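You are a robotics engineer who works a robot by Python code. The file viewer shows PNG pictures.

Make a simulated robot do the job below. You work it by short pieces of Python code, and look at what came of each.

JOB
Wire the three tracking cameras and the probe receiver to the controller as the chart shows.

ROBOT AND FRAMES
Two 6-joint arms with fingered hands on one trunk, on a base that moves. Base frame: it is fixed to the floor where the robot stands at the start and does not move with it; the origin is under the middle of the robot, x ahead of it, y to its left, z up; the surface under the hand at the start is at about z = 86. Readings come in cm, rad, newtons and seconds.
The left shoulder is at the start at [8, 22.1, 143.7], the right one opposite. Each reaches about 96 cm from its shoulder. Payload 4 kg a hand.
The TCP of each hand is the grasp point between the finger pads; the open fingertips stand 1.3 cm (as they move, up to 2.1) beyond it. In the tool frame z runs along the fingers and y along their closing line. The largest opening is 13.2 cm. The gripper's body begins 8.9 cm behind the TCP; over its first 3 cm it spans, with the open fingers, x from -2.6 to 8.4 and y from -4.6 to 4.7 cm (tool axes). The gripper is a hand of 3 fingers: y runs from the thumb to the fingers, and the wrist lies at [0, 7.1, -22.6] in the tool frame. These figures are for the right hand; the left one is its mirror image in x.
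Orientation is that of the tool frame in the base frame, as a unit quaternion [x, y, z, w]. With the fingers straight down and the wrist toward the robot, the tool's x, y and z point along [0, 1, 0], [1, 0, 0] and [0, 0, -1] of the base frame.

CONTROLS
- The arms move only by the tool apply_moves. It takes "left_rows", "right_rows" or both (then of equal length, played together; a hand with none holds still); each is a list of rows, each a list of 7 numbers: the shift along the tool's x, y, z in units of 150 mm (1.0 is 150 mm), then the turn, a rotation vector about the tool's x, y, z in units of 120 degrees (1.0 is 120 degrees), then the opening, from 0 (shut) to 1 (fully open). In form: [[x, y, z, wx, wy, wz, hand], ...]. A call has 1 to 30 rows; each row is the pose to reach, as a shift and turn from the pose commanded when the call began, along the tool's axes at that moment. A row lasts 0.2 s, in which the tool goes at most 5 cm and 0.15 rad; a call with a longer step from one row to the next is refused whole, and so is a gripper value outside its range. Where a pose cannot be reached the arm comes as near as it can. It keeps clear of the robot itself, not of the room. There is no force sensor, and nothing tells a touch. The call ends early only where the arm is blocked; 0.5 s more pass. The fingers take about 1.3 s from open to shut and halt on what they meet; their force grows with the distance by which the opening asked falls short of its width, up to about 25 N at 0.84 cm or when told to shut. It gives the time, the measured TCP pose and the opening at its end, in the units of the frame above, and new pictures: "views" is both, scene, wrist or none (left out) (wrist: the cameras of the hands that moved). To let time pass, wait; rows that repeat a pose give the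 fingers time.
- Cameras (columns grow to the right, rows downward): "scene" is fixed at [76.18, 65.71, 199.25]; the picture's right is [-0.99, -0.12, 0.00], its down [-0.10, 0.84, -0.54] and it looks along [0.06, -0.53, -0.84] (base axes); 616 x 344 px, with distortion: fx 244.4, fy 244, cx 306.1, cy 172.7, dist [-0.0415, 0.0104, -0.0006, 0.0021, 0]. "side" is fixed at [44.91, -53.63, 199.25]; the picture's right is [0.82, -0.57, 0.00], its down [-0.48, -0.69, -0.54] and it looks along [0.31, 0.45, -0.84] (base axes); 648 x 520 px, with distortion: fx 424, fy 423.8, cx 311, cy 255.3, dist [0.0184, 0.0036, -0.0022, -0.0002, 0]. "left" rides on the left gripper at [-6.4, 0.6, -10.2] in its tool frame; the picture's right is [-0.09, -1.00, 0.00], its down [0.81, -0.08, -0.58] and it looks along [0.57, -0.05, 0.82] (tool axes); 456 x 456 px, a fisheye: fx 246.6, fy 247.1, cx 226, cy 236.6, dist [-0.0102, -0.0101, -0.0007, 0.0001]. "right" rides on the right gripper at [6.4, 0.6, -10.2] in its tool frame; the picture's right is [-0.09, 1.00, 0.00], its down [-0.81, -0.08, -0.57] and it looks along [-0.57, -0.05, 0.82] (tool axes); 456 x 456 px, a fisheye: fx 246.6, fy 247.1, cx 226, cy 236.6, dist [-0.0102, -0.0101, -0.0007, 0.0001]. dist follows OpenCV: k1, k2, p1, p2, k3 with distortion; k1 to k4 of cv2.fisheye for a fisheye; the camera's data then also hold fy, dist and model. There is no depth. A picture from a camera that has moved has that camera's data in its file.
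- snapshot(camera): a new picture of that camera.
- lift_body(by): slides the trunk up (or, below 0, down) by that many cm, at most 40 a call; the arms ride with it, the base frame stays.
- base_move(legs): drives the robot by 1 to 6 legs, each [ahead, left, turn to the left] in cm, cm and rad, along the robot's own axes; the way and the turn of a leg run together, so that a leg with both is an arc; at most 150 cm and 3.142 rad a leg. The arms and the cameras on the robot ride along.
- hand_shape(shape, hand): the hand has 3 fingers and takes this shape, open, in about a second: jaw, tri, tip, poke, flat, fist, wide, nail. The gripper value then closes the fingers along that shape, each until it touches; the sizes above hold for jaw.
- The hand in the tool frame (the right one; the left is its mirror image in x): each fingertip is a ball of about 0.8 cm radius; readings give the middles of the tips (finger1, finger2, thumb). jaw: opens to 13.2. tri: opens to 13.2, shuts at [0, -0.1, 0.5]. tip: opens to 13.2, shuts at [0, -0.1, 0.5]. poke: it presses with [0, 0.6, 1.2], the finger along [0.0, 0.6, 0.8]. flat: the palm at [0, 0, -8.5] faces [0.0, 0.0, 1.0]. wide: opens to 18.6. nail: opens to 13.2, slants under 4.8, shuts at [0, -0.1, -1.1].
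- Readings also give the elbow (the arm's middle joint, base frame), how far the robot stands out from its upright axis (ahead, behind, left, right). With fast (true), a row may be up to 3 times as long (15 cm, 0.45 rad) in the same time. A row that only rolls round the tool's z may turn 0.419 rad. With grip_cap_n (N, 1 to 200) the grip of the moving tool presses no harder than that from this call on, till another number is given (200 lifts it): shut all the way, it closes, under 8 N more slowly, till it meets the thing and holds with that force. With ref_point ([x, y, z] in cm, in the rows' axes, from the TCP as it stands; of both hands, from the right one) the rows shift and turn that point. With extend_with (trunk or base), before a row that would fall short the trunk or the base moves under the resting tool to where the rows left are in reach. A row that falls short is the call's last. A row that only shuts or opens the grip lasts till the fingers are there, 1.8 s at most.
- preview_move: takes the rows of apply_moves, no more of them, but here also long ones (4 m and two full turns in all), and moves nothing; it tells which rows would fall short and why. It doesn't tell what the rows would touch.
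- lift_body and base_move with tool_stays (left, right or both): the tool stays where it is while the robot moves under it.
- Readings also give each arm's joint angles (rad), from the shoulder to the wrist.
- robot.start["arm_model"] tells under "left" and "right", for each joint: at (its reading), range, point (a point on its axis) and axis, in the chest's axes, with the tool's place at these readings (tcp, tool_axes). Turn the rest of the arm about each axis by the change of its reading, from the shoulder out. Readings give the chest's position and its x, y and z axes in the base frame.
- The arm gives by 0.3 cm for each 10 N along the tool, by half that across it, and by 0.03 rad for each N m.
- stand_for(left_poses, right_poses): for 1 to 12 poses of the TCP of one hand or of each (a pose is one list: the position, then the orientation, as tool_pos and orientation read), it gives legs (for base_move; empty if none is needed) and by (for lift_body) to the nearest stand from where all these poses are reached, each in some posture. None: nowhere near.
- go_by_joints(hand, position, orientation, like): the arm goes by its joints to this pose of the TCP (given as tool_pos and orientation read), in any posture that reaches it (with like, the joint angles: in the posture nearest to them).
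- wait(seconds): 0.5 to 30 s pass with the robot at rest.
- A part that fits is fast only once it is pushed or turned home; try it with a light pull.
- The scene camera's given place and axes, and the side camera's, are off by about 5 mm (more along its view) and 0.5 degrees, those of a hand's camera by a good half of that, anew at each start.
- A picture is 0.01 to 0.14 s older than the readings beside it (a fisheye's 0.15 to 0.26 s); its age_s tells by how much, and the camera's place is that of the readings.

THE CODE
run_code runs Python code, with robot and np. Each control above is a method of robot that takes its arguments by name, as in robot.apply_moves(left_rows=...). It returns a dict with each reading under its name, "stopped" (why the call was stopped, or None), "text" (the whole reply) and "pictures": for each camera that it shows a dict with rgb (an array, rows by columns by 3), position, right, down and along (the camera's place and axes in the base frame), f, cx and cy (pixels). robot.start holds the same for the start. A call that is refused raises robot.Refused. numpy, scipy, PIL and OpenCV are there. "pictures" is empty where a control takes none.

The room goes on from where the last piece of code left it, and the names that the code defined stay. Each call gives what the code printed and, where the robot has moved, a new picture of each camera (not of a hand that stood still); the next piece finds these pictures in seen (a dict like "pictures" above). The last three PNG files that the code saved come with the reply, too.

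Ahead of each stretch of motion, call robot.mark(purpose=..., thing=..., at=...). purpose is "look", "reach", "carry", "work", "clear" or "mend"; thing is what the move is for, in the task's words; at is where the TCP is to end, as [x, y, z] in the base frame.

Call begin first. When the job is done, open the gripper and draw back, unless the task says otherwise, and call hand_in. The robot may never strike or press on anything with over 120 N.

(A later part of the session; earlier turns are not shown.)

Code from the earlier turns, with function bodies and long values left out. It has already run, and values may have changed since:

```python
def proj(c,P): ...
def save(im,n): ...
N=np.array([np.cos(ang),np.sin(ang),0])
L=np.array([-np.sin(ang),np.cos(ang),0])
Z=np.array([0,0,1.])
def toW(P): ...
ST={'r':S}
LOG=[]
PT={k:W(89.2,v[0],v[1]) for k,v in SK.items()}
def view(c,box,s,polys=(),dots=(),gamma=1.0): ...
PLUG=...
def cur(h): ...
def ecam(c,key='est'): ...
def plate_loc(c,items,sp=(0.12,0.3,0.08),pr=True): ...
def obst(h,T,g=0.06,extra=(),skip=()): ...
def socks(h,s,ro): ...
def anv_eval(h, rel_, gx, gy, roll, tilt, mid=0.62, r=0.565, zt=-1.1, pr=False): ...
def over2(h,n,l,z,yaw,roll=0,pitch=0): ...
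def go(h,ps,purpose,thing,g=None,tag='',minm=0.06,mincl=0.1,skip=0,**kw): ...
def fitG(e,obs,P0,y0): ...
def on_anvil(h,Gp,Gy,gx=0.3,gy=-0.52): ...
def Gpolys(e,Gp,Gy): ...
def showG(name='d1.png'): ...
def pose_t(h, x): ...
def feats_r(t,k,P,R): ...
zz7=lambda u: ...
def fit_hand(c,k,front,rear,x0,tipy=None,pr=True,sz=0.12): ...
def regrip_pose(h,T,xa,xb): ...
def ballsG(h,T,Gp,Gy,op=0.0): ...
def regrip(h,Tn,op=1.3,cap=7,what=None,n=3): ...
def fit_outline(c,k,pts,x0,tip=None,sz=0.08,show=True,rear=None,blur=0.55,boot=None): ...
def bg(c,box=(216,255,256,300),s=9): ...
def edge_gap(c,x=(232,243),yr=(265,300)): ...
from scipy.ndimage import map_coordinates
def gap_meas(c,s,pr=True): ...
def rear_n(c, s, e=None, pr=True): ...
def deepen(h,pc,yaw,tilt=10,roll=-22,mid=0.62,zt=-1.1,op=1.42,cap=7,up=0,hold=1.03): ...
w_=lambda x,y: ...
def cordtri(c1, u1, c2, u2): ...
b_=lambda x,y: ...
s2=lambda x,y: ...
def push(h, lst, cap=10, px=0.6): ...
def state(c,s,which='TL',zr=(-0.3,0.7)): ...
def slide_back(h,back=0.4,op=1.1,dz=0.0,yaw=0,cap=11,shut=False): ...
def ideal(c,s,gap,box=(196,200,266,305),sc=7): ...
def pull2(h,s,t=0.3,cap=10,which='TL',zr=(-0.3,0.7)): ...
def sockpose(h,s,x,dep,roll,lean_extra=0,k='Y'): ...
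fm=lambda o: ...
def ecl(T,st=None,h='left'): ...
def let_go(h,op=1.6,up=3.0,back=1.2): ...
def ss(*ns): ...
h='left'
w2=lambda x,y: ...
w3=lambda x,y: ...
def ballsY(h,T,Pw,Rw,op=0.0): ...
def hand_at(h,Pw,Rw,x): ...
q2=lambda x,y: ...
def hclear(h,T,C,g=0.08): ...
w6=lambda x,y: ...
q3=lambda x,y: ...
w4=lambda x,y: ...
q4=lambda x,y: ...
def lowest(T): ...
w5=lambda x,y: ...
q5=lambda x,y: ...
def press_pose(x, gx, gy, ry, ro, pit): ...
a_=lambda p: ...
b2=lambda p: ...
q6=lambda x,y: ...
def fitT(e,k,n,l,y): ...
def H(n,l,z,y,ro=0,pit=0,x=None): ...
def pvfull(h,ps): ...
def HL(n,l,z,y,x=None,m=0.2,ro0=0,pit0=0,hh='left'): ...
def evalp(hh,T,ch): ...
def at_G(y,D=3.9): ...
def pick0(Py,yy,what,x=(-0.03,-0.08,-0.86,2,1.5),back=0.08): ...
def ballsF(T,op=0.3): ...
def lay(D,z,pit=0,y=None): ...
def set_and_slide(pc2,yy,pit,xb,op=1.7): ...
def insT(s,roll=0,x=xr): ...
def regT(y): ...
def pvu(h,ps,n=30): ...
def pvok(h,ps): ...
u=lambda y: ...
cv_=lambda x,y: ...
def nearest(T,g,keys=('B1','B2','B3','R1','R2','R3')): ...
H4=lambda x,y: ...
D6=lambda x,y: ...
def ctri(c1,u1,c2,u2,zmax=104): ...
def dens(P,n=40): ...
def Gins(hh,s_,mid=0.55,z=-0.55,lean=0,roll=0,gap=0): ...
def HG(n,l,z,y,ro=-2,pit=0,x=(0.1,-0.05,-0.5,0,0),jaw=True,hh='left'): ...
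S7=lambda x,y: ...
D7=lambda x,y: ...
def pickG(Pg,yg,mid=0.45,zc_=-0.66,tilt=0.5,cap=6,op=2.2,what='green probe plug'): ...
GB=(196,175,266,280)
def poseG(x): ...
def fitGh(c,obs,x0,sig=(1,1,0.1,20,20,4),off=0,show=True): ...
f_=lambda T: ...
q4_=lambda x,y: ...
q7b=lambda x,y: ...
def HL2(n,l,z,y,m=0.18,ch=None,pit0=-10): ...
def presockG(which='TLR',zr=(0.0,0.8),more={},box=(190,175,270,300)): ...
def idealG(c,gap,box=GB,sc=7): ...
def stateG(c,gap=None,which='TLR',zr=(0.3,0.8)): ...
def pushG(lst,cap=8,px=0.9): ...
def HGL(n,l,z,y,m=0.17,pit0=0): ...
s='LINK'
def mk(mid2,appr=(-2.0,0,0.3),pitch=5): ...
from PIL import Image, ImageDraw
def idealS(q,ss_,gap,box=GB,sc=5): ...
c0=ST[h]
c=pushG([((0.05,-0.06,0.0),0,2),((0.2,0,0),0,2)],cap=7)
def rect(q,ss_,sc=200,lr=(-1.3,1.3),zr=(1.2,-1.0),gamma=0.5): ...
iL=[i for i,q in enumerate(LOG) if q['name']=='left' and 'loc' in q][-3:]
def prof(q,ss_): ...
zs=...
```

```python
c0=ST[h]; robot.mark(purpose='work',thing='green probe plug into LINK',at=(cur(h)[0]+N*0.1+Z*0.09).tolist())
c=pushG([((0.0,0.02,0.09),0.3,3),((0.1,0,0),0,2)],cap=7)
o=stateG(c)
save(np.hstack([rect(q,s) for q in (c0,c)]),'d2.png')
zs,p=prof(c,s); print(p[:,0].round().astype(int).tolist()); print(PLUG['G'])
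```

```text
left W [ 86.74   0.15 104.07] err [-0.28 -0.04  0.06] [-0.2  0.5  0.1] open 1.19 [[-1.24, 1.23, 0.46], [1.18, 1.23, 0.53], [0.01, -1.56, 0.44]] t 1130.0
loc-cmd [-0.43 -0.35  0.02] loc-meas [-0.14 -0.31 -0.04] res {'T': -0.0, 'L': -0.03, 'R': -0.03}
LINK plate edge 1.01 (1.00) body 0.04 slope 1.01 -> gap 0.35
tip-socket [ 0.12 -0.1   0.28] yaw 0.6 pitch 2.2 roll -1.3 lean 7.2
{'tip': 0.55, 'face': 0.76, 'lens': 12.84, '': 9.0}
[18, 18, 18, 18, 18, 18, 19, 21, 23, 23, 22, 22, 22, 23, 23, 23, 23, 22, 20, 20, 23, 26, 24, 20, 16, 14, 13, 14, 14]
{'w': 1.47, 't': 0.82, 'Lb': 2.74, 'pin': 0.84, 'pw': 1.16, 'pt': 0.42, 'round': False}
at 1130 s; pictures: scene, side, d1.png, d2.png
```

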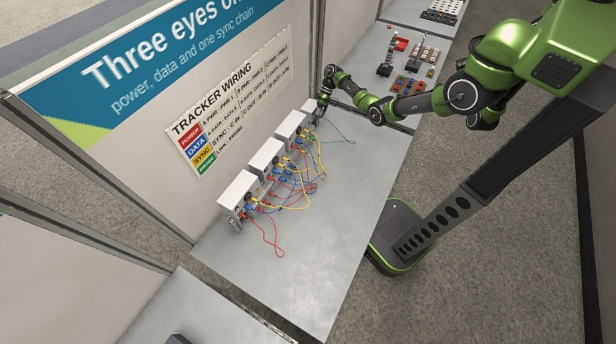

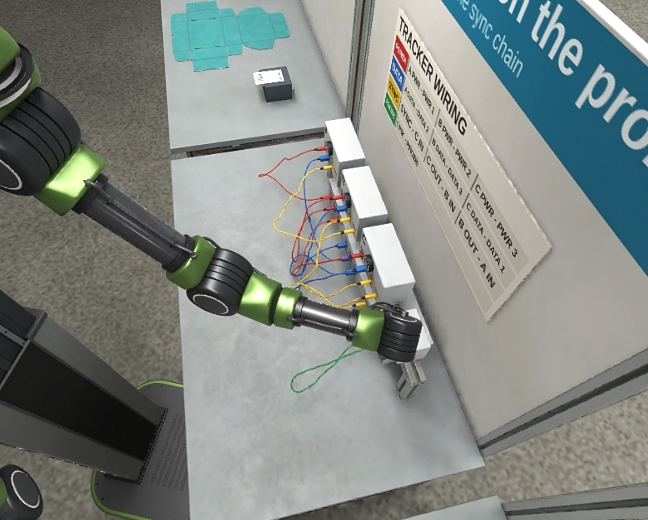

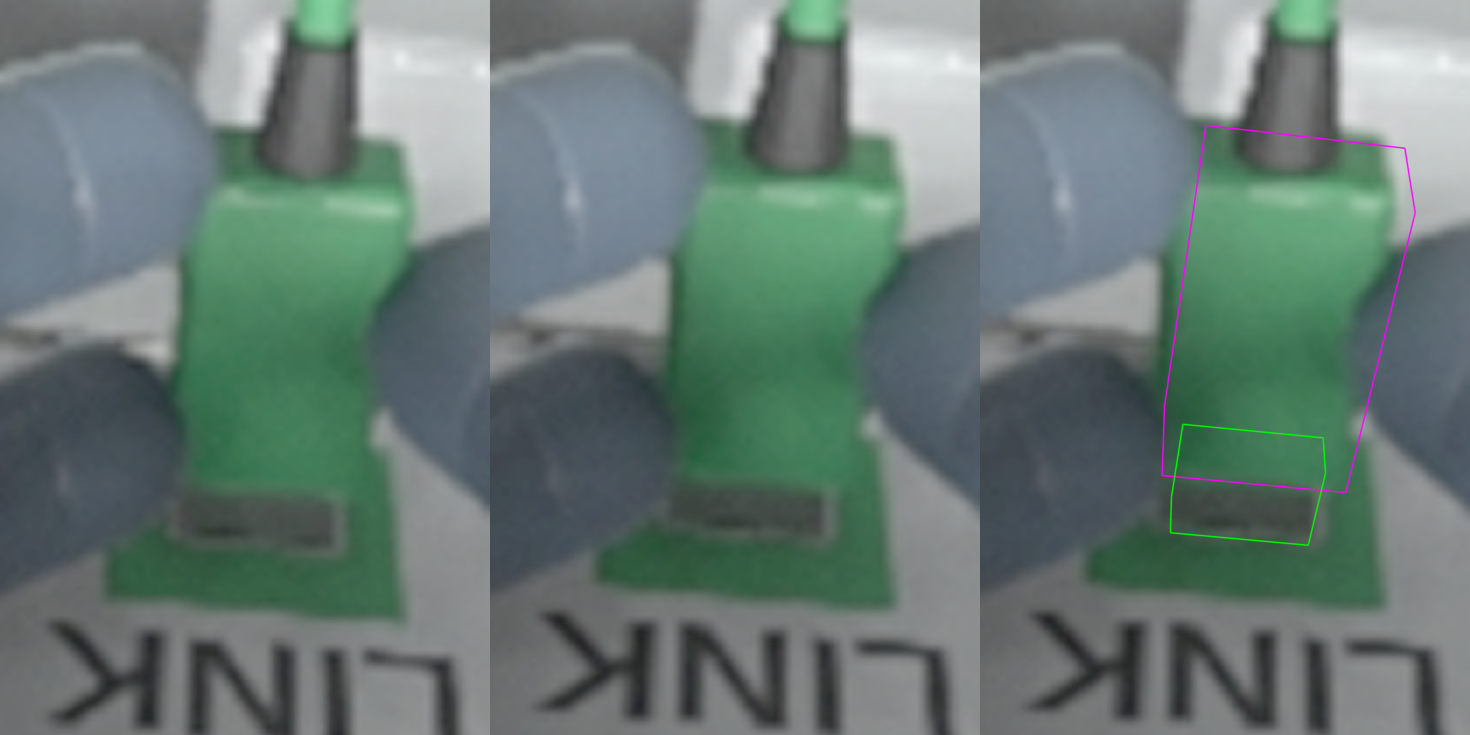

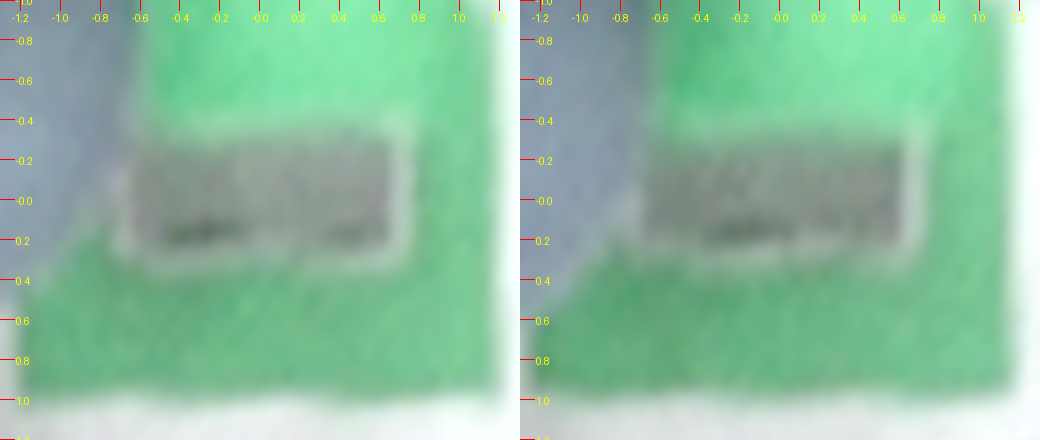

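```python
def grid(q,sc=14,box=GB,gamma=0.6):
    I=Image.fromarray(np.asarray(view(q,box,sc,gamma=gamma)).astype(np.uint8)); d=ImageDraw.Draw(I); k=sc/7
    for x in range(0,int(I.size[0]/k),25): d.line([(x*k,0),(x*k,12)],fill=(255,255,0)); d.text((x*k+2,12),str(x),fill=(255,0,0))
    for y in range(0,int(I.size[1]/k),25): d.line([(0,y*k),(12,y*k)],fill=(255,255,0)); d.text((14,y*k),str(y),fill=(255,0,0))
    return np.array(I)
save(grid(c),'d1.png')
# subpixel edges along the plug: column profiles
def colprof(q,x7,y7a,y7b,w=25):
    ys=np.arange(y7a,y7b,7); im=q['rgb'].astype(float)
    return ys,np.array([[np.mean([map_coordinates(im[...,j],[[GB[1]+(y+ (xx-x7)*0.07)/7-0.5],[GB[0]+xx/7-0.5]],order=1)[0] for xx in np.arange(x7-w,x7+w+1,7)]) for j in range(3)] for y in ys])
for q in [LOG[i] for i in iL]+[c]:
    ys,p=colprof(q,385,110,250,w=7); print('rear G',p[:,1].round().astype(int).tolist())
print(ys.tolist())
```

```text
rear G [151, 173, 188, 206, 226, 234, 204, 116, 61, 58, 62, 64, 68, 79, 93, 105, 111, 104, 93, 88]
rear G [169, 164, 161, 160, 153, 127, 81, 68, 71, 73, 73, 72, 76, 91, 114, 133, 133, 120, 106, 101]
rear G [176, 175, 176, 170, 143, 102, 78, 76, 78, 78, 80, 88, 109, 131, 151, 158, 134, 119, 116, 113]
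rear G [186, 186, 181, 158, 116, 81, 77, 80, 80, 80, 82, 91, 116, 143, 153, 139, 126, 120, 116, 113]
[110, 117, 124, 131, 138, 145, 152, 159, 166, 173, 180, 187, 194, 201, 208, 215, 222, 229, 236, 243]
at 1130 s; pictures: d1.png
```

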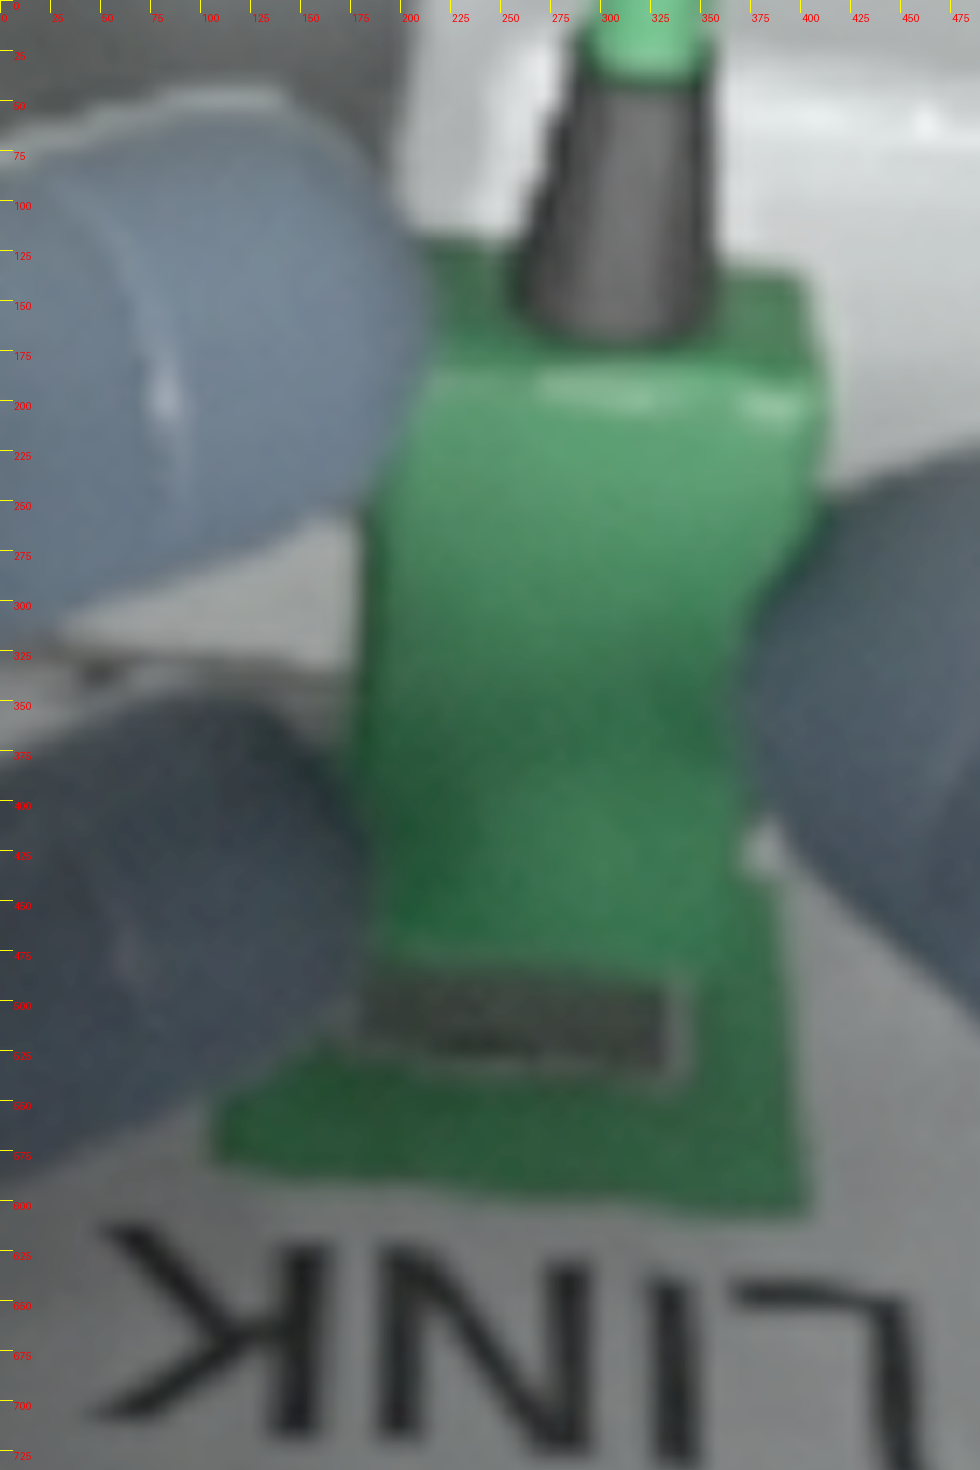

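```python
c0=ST[h]; robot.mark(purpose='work',thing='green probe plug into LINK',at=(cur(h)[0]+N*0.1+L*0.16-Z*0.1).tolist())
c=pushG([((0.0,0.14,-0.1),0,3),((0.12,0.03,0),0,2)],cap=8)
o=stateG(c)
save(np.hstack([rect(q,s) for q in (c0,c)]),'d2.png')
zs,p=prof(c,s); print(p[:,0].round().astype(int).tolist())
ys,p=colprof(c,385,110,250,w=7); print('rear G',p[:,1].round().astype(int).tolist())
```

```text
left W [ 86.87   0.19 104.  ] err [-0.27 -0.16  0.1 ] [ 0.2  0.2 -0. ] open 1.25 [[-1.24, 1.23, 0.46], [1.2, 1.33, 0.48], [0.01, -1.56, 0.44]] t 1131.3
loc-cmd [-0.52 -0.53  0.15] loc-meas [-0.24 -0.37  0.05] res {'T': -0.01, 'L': -0.09, 'R': -0.09}
LINK plate edge 1.00 (1.00) body 0.28 slope 1.00 -> gap 0.10
tip-socket [ 0.15 -0.11  0.33] yaw 0.5 pitch 2.4 roll -1.0 lean 7.4
{'tip': 0.52, 'face': 0.74, 'lens': 12.88, '': 9.0}
[17, 17, 17, 17, 17, 17, 17, 18, 20, 22, 23, 23, 23, 23, 22, 22, 21, 20, 20, 21, 23, 26, 24, 19, 15, 13, 13, 13, 14]
rear G [194, 198, 185, 134, 89, 75, 76, 77, 78, 80, 90, 110, 131, 145, 141, 119, 110, 108, 106, 102]
at 1131 s; pictures: scene, side, d1.png, d2.png
```

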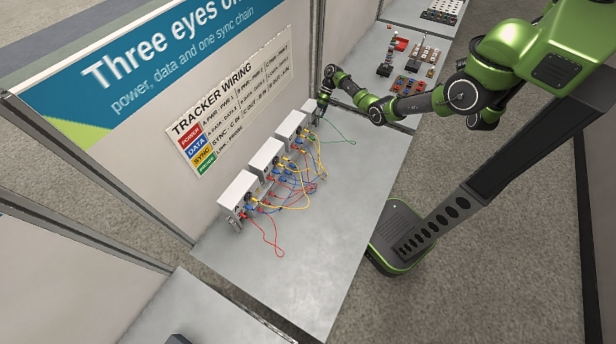

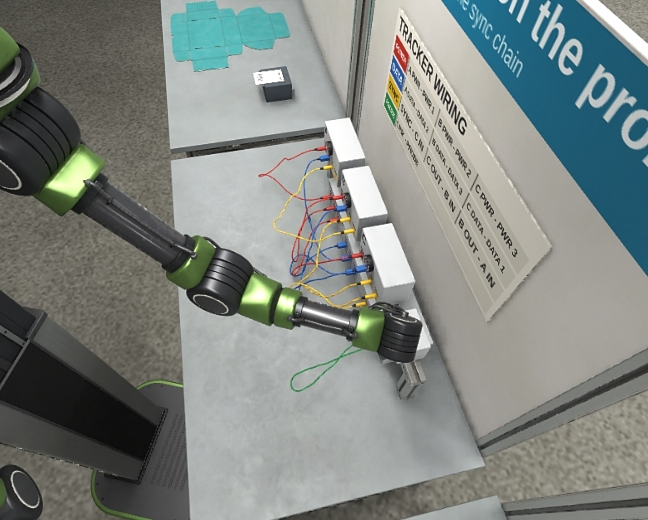

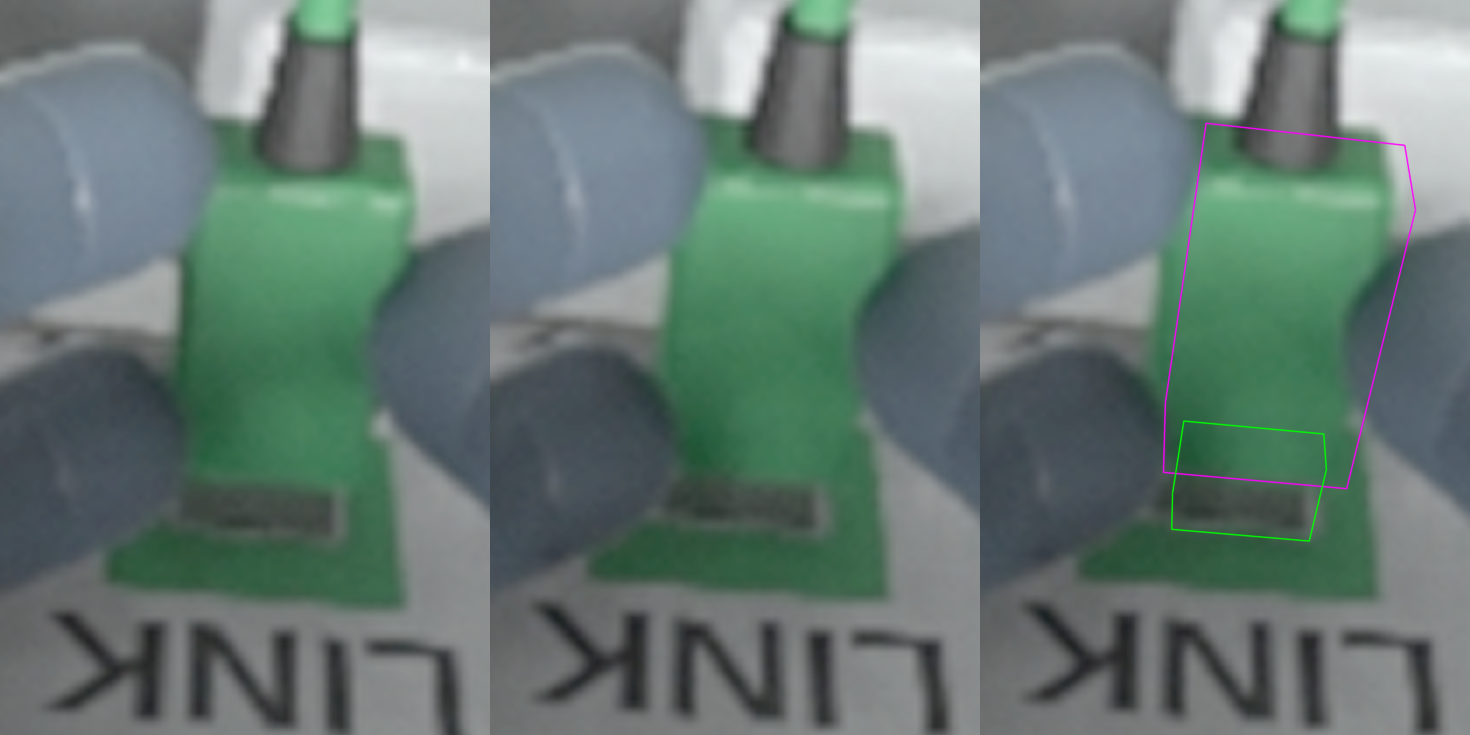

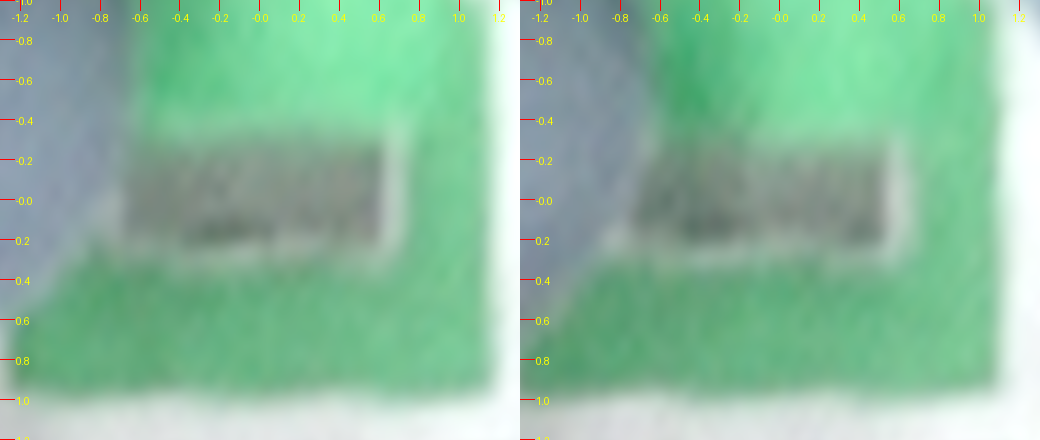

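```python
ii=[i for i,q in enumerate(LOG) if q['name']=='left' and 'loc' in q][-5:]
for i in ii[1:]:
    q=LOG[i]; plate_loc(q,{s:dict(which='TLR',zr=(0.68,0.88))}); print(i,toW(q['loc'][0]).round(2),toW(q['meas'][0]).round(2))
save(np.hstack([rect(LOG[i],s,sc=140) for i in ii[1:]]),'d2.png')
save(np.hstack([idealG(c,g) for g in (0.8,0.7,0.6)]),'d3.png')
save(grid(c),'d1.png')
```

```text
loc-cmd [-0.16 -0.23  0.02] loc-meas [-0.03 -0.33 -0.08] res {'T': 0.0, 'L': 0.0, 'R': 0.0}
701 [ 86.51  -0.01 103.94] [ 86.54   0.33 104.02]
loc-cmd [-0.3  -0.28 -0.04] loc-meas [-0.07 -0.27 -0.11] res {'T': 0.0, 'L': 0.01, 'R': 0.01}
702 [ 86.62  -0.11 103.88] [ 86.69   0.16 103.99]
loc-cmd [-0.35 -0.3  -0.05] loc-meas [-0.07 -0.26 -0.11] res {'T': 0.0, 'L': 0.01, 'R': 0.0}
703 [ 86.67  -0.11 103.96] [ 86.74   0.15 104.07]
loc-cmd [-0.36 -0.4   0.02] loc-meas [-0.09 -0.23 -0.08] res {'T': -0.0, 'L': -0.01, 'R': -0.01}
704 [ 86.78  -0.04 103.93] [ 86.87   0.19 104.  ]
at 1131 s; pictures: d2.png, d3.png, d1.png
```

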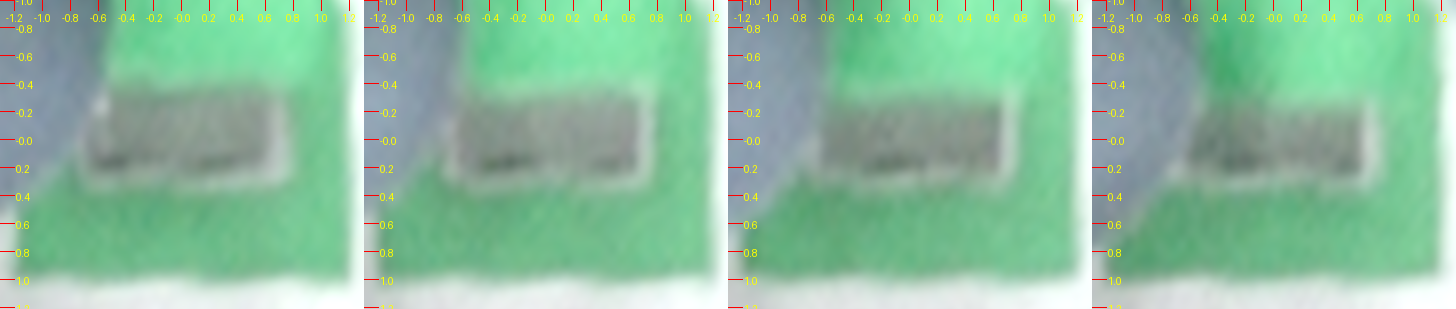

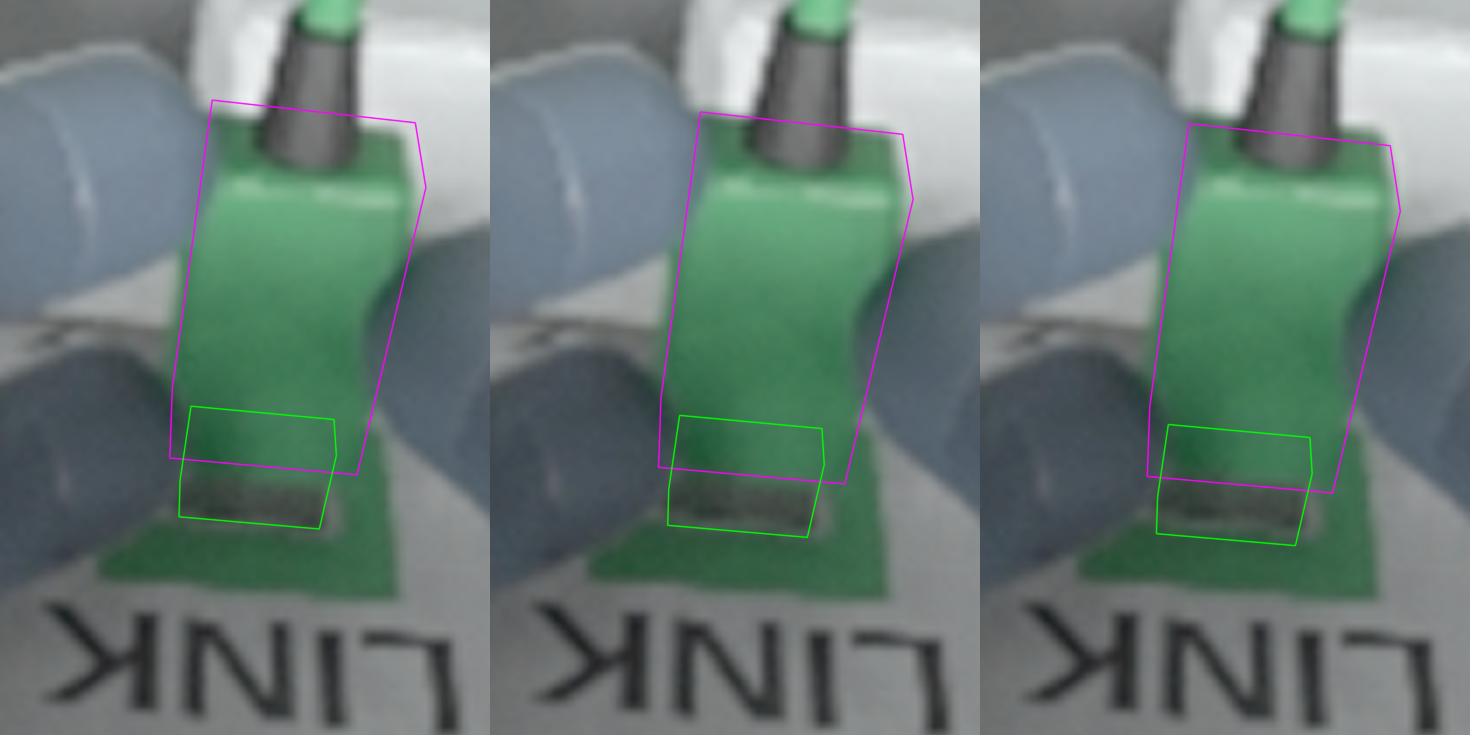

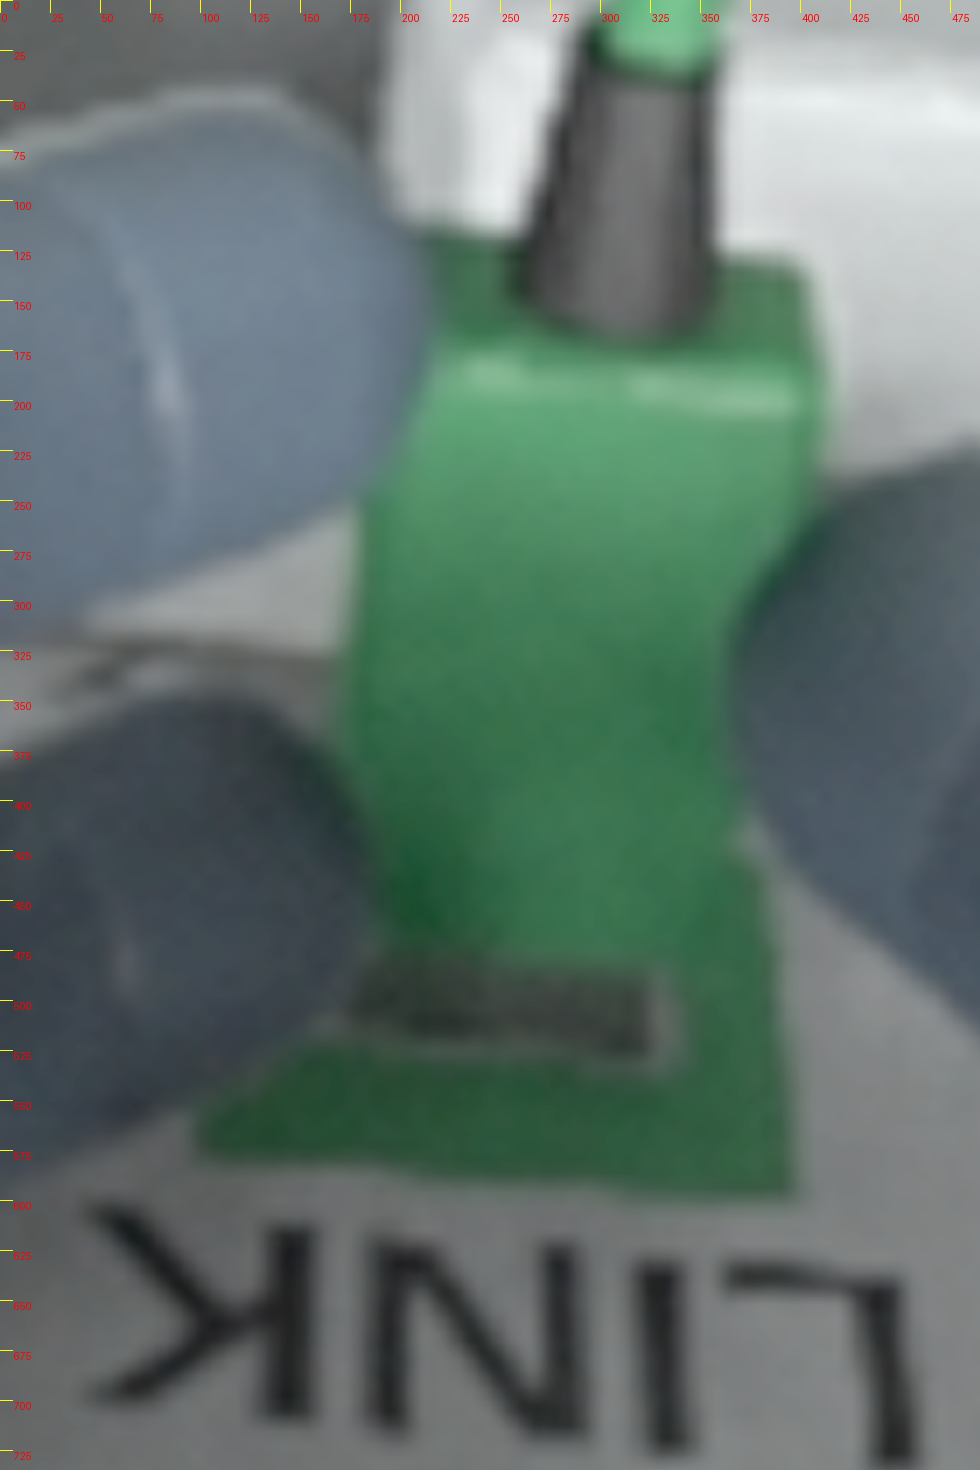

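```python
def stateL(c,gaps=(0.6,0.5,0.4),which='TR',zr=(0.6,0.85)):
    plate_loc(c,{s:dict(which=which,zr=zr)},sp=(0.03,0.3,0.08)); print(toW(c['loc'][0]).round(2),'lean %.1f'%np.degrees(np.arcsin(c['loc'][1][:,2]@N)),obst(h,c['loc'],g=0.1))
    save(np.hstack([view(c0,GB,7,gamma=0.55),view(c,GB,7,gamma=0.55)]),'d1.png'); save(np.hstack([idealG(c,g) for g in gaps]),'d3.png')
    ys,p=colprof(c,385,96,250,w=7); print('rear G',dict(zip(ys.tolist(),p[:,1].round().astype(int).tolist())))
c0=ST[h]; robot.mark(purpose='work',thing='green probe plug into LINK',at=(cur(h)[0]+N*0.3+L*0.06).tolist())
c=pushG([((0.0,0.02,-0.03),0,2),((0.28,0.05,-0.03),0,3)],cap=12)
stateL(c)
```

```text
left W [ 86.89   0.37 104.06] err [-0.53 -0.06  0.21] [0.2 0.4 0. ] open 1.32 [[-1.17, 1.23, 0.52], [1.15, 1.28, 0.51], [-0.01, -1.54, 0.28]] t 1132.6
loc-cmd [-0.58 -0.7   0.16] loc-meas [-0.05 -0.64 -0.05] res {'T': -0.0, 'R': -0.0}
[ 86.85  -0.27 104.01] lean 7.3 {'tip': 0.3, 'face': 0.51, 'lens': 12.94, '': 9.0}
rear G {96: 160, 103: 159, 110: 159, 117: 159, 124: 142, 131: 100, 138: 71, 145: 69, 152: 72, 159: 73, 166: 73, 173: 74, 180: 85, 187: 108, 194: 129, 201: 142, 208: 138, 215: 117, 222: 108, 229: 105, 236: 100, 243: 97}
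at 1133 s; pictures: scene, side, d1.png, d3.png
```

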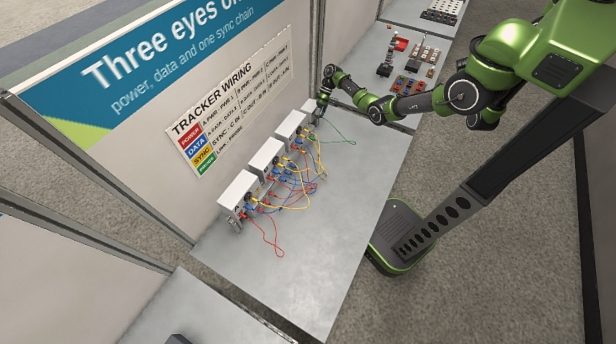

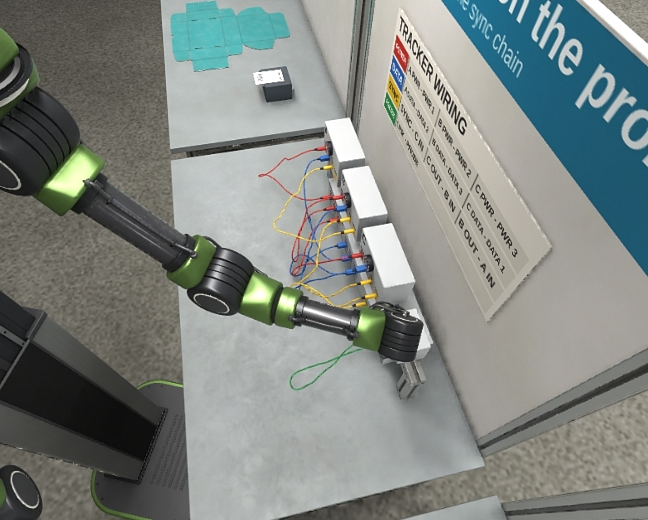

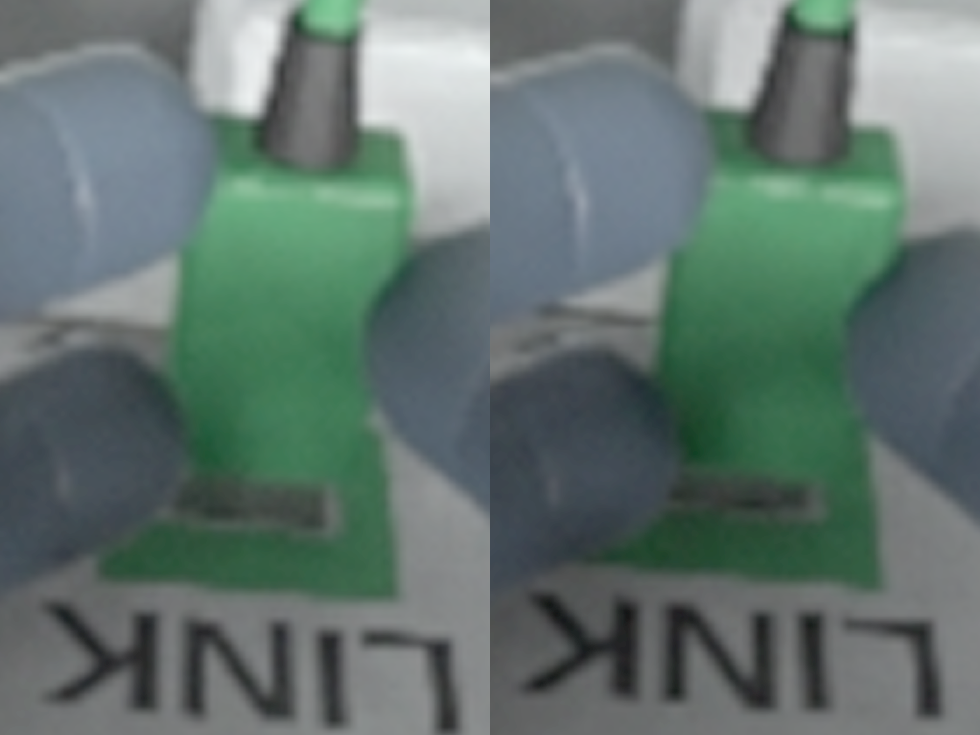

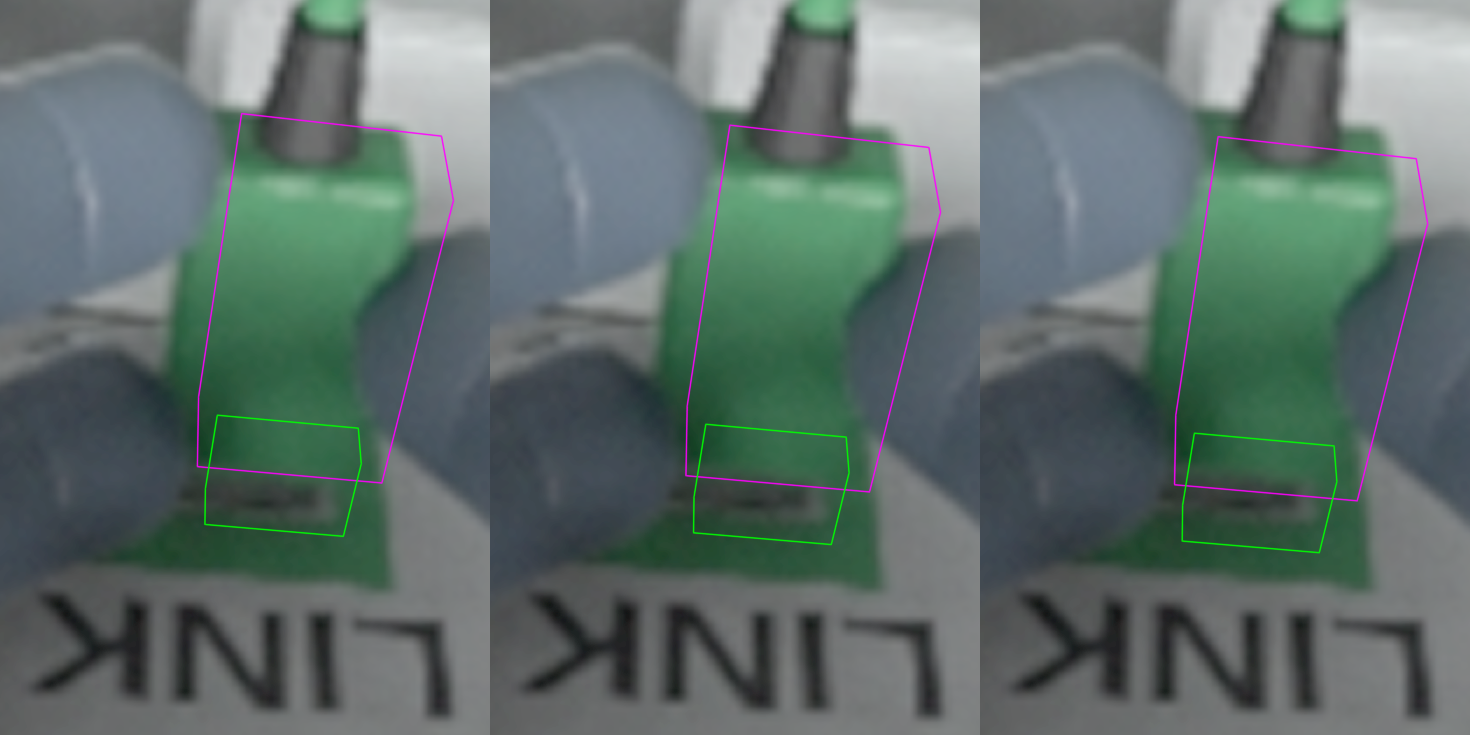

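```python
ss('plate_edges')
for zr in ((0.7,0.9),(0.3,0.6),(0.1,0.5)):
    plate_loc(c,{s:dict(which='TR',zr=zr)},sp=(0.03,0.3,0.08)); print(zr,toW(c['loc'][0]).round(2))
save(grid(c),'d1.png')
```

```text
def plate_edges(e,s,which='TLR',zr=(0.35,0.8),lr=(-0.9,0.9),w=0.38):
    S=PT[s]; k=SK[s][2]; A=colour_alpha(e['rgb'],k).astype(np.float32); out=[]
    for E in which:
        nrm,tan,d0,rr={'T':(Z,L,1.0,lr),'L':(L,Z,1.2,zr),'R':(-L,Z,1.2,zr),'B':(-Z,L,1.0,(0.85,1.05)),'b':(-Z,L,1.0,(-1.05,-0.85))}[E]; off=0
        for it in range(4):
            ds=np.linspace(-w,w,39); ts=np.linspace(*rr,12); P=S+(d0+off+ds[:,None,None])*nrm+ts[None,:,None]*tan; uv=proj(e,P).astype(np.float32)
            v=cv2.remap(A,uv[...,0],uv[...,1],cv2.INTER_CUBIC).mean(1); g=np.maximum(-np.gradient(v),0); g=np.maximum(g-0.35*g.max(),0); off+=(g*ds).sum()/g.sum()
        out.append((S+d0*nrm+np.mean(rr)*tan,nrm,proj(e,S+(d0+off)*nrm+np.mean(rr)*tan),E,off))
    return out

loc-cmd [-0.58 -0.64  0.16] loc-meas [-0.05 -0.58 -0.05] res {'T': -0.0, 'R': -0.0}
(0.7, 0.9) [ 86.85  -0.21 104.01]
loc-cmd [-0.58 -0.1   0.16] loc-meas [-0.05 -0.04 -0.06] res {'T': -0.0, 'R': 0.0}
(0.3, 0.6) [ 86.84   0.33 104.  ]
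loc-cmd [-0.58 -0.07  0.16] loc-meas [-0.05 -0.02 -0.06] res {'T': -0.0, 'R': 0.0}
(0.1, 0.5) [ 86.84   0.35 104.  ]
at 1133 s; pictures: d1.png
```

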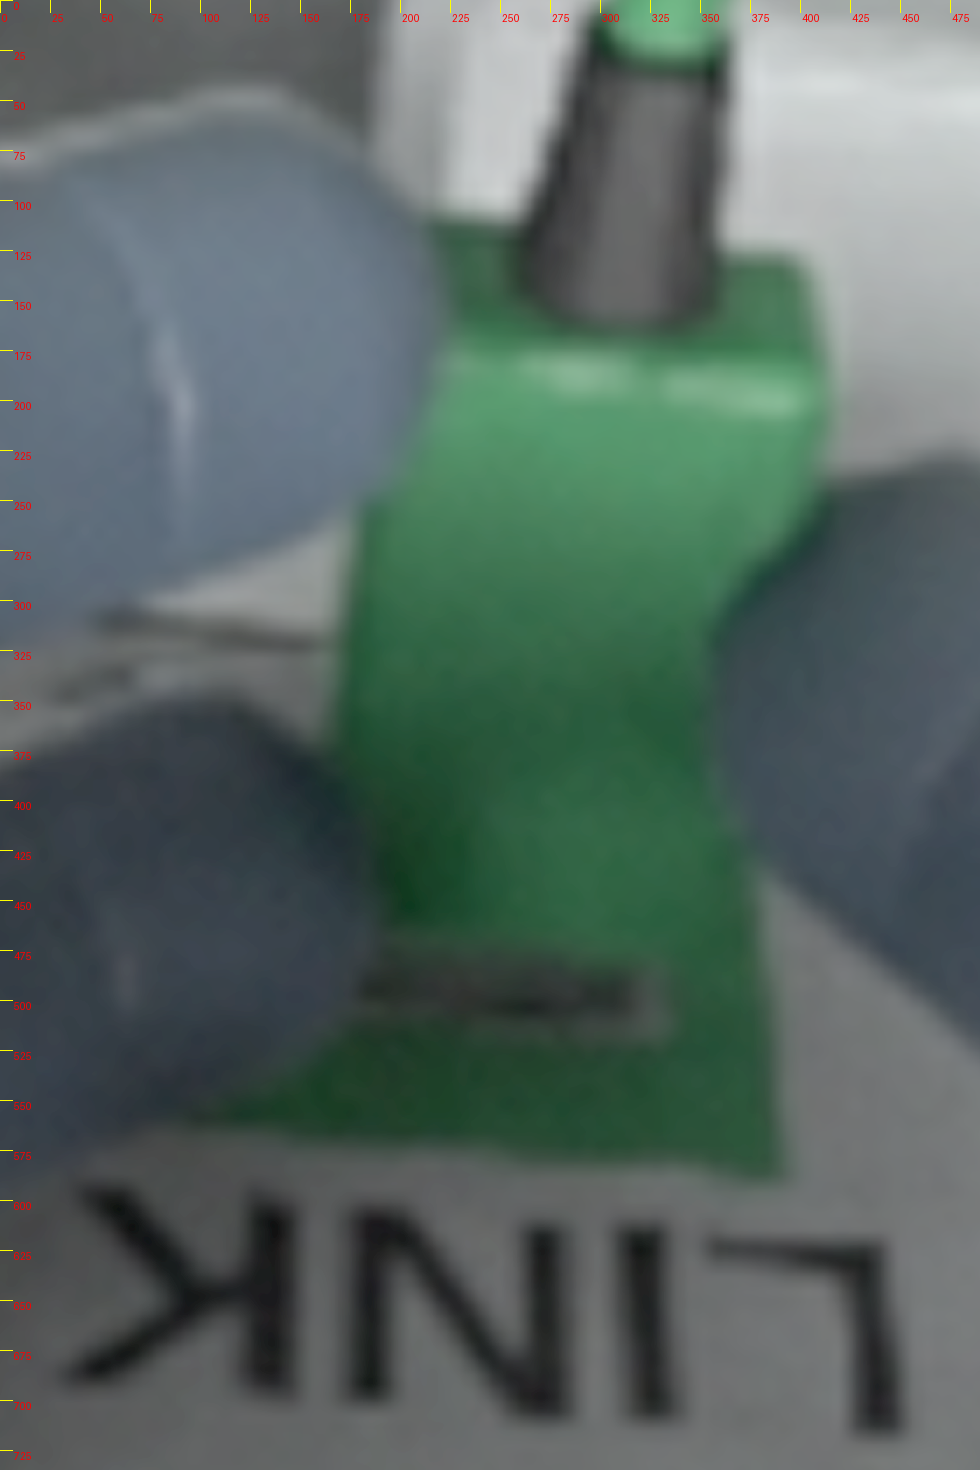

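```python
stateL(c,gaps=(0.62,0.55,0.48),which='TL',zr=(0.45,0.85))
```

```text
loc-cmd [-0.58 -0.4   0.16] loc-meas [-0.05 -0.34 -0.05] res {'T': -0.0, 'L': 0.0}
[ 86.85   0.03 104.01] lean 7.3 {'tip': 0.3, 'face': 0.51, 'lens': 12.65, '': 9.0}
rear G {96: 160, 103: 159, 110: 159, 117: 159, 124: 142, 131: 100, 138: 71, 145: 69, 152: 72, 159: 73, 166: 73, 173: 74, 180: 85, 187: 108, 194: 129, 201: 142, 208: 138, 215: 117, 222: 108, 229: 105, 236: 100, 243: 97}
at 1133 s; pictures: d1.png, d3.png
```

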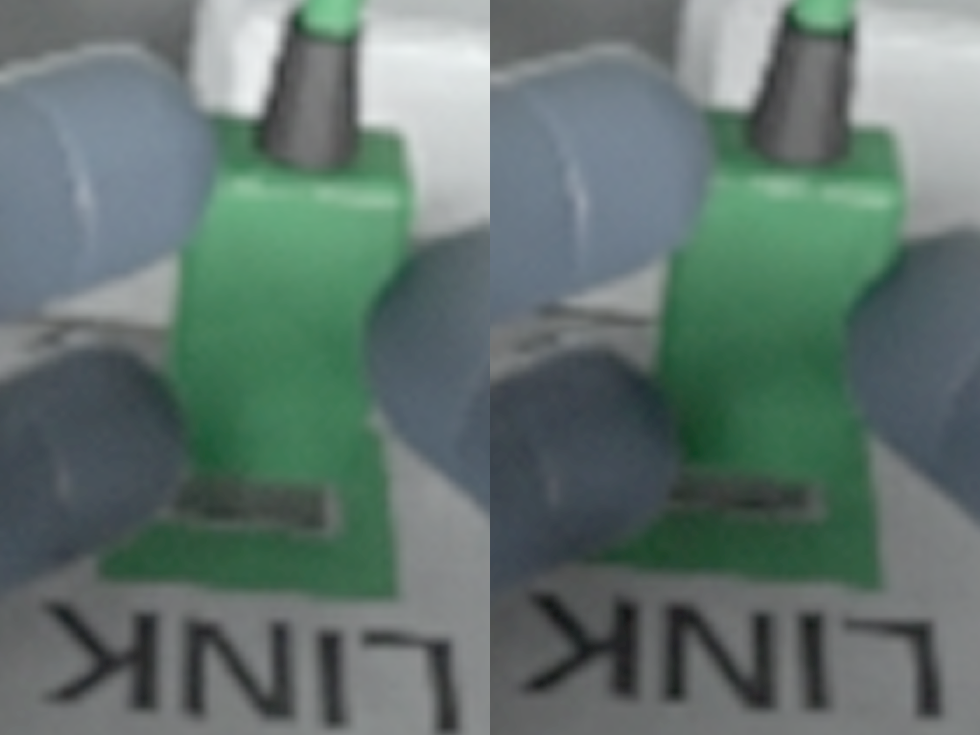

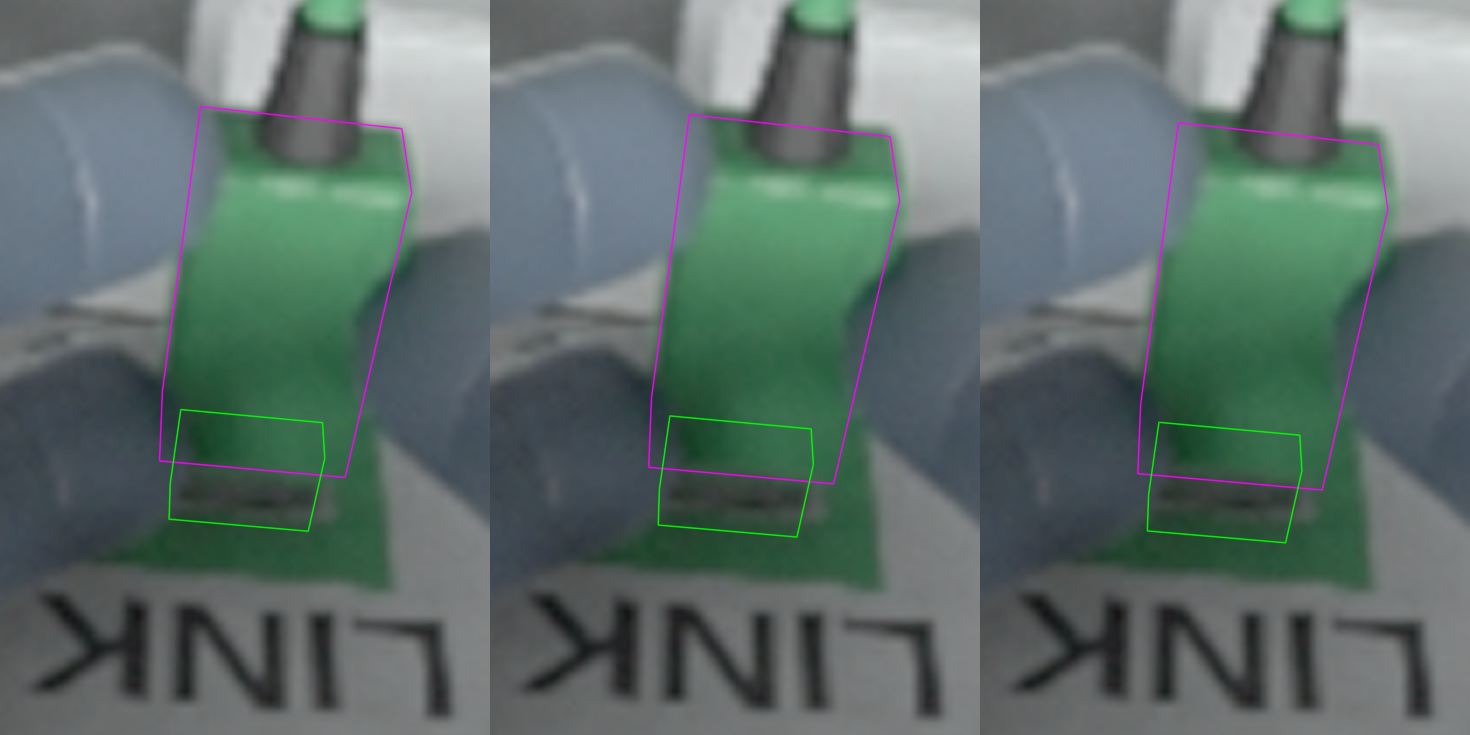

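```python
c0=ST[h]; robot.mark(purpose='work',thing='green probe plug into LINK',at=(cur(h)[0]+N*0.22-Z*0.16).tolist())
c=pushG([((0.04,0.0,-0.1),0,2),((0.18,0.01,-0.07),0,2)],cap=12)
stateL(c,gaps=(0.55,0.42,0.3),which='TL',zr=(0.55,0.85))
```

```text
left W [ 87.08   0.32 103.84] err [-0.56 -0.12  0.17] [0.3 0.4 0. ] open 1.33 [[-1.17, 1.23, 0.52], [1.15, 1.28, 0.51], [-0.01, -1.54, 0.28]] t 1133.6
loc-cmd [-0.6  -0.35  0.13] loc-meas [-0.04 -0.23 -0.04] res {'T': -0.0, 'L': 0.0}
[ 87.04   0.09 103.8 ] lean 7.2 {'tip': 0.1, 'face': 0.32, 'lens': 12.56, '': 9.0}
rear G {96: 164, 103: 164, 110: 165, 117: 162, 124: 142, 131: 100, 138: 74, 145: 73, 152: 77, 159: 77, 166: 77, 173: 81, 180: 96, 187: 121, 194: 137, 201: 139, 208: 132, 215: 125, 222: 120, 229: 114, 236: 108, 243: 101}
at 1134 s; pictures: scene, side, d1.png, d3.png
```

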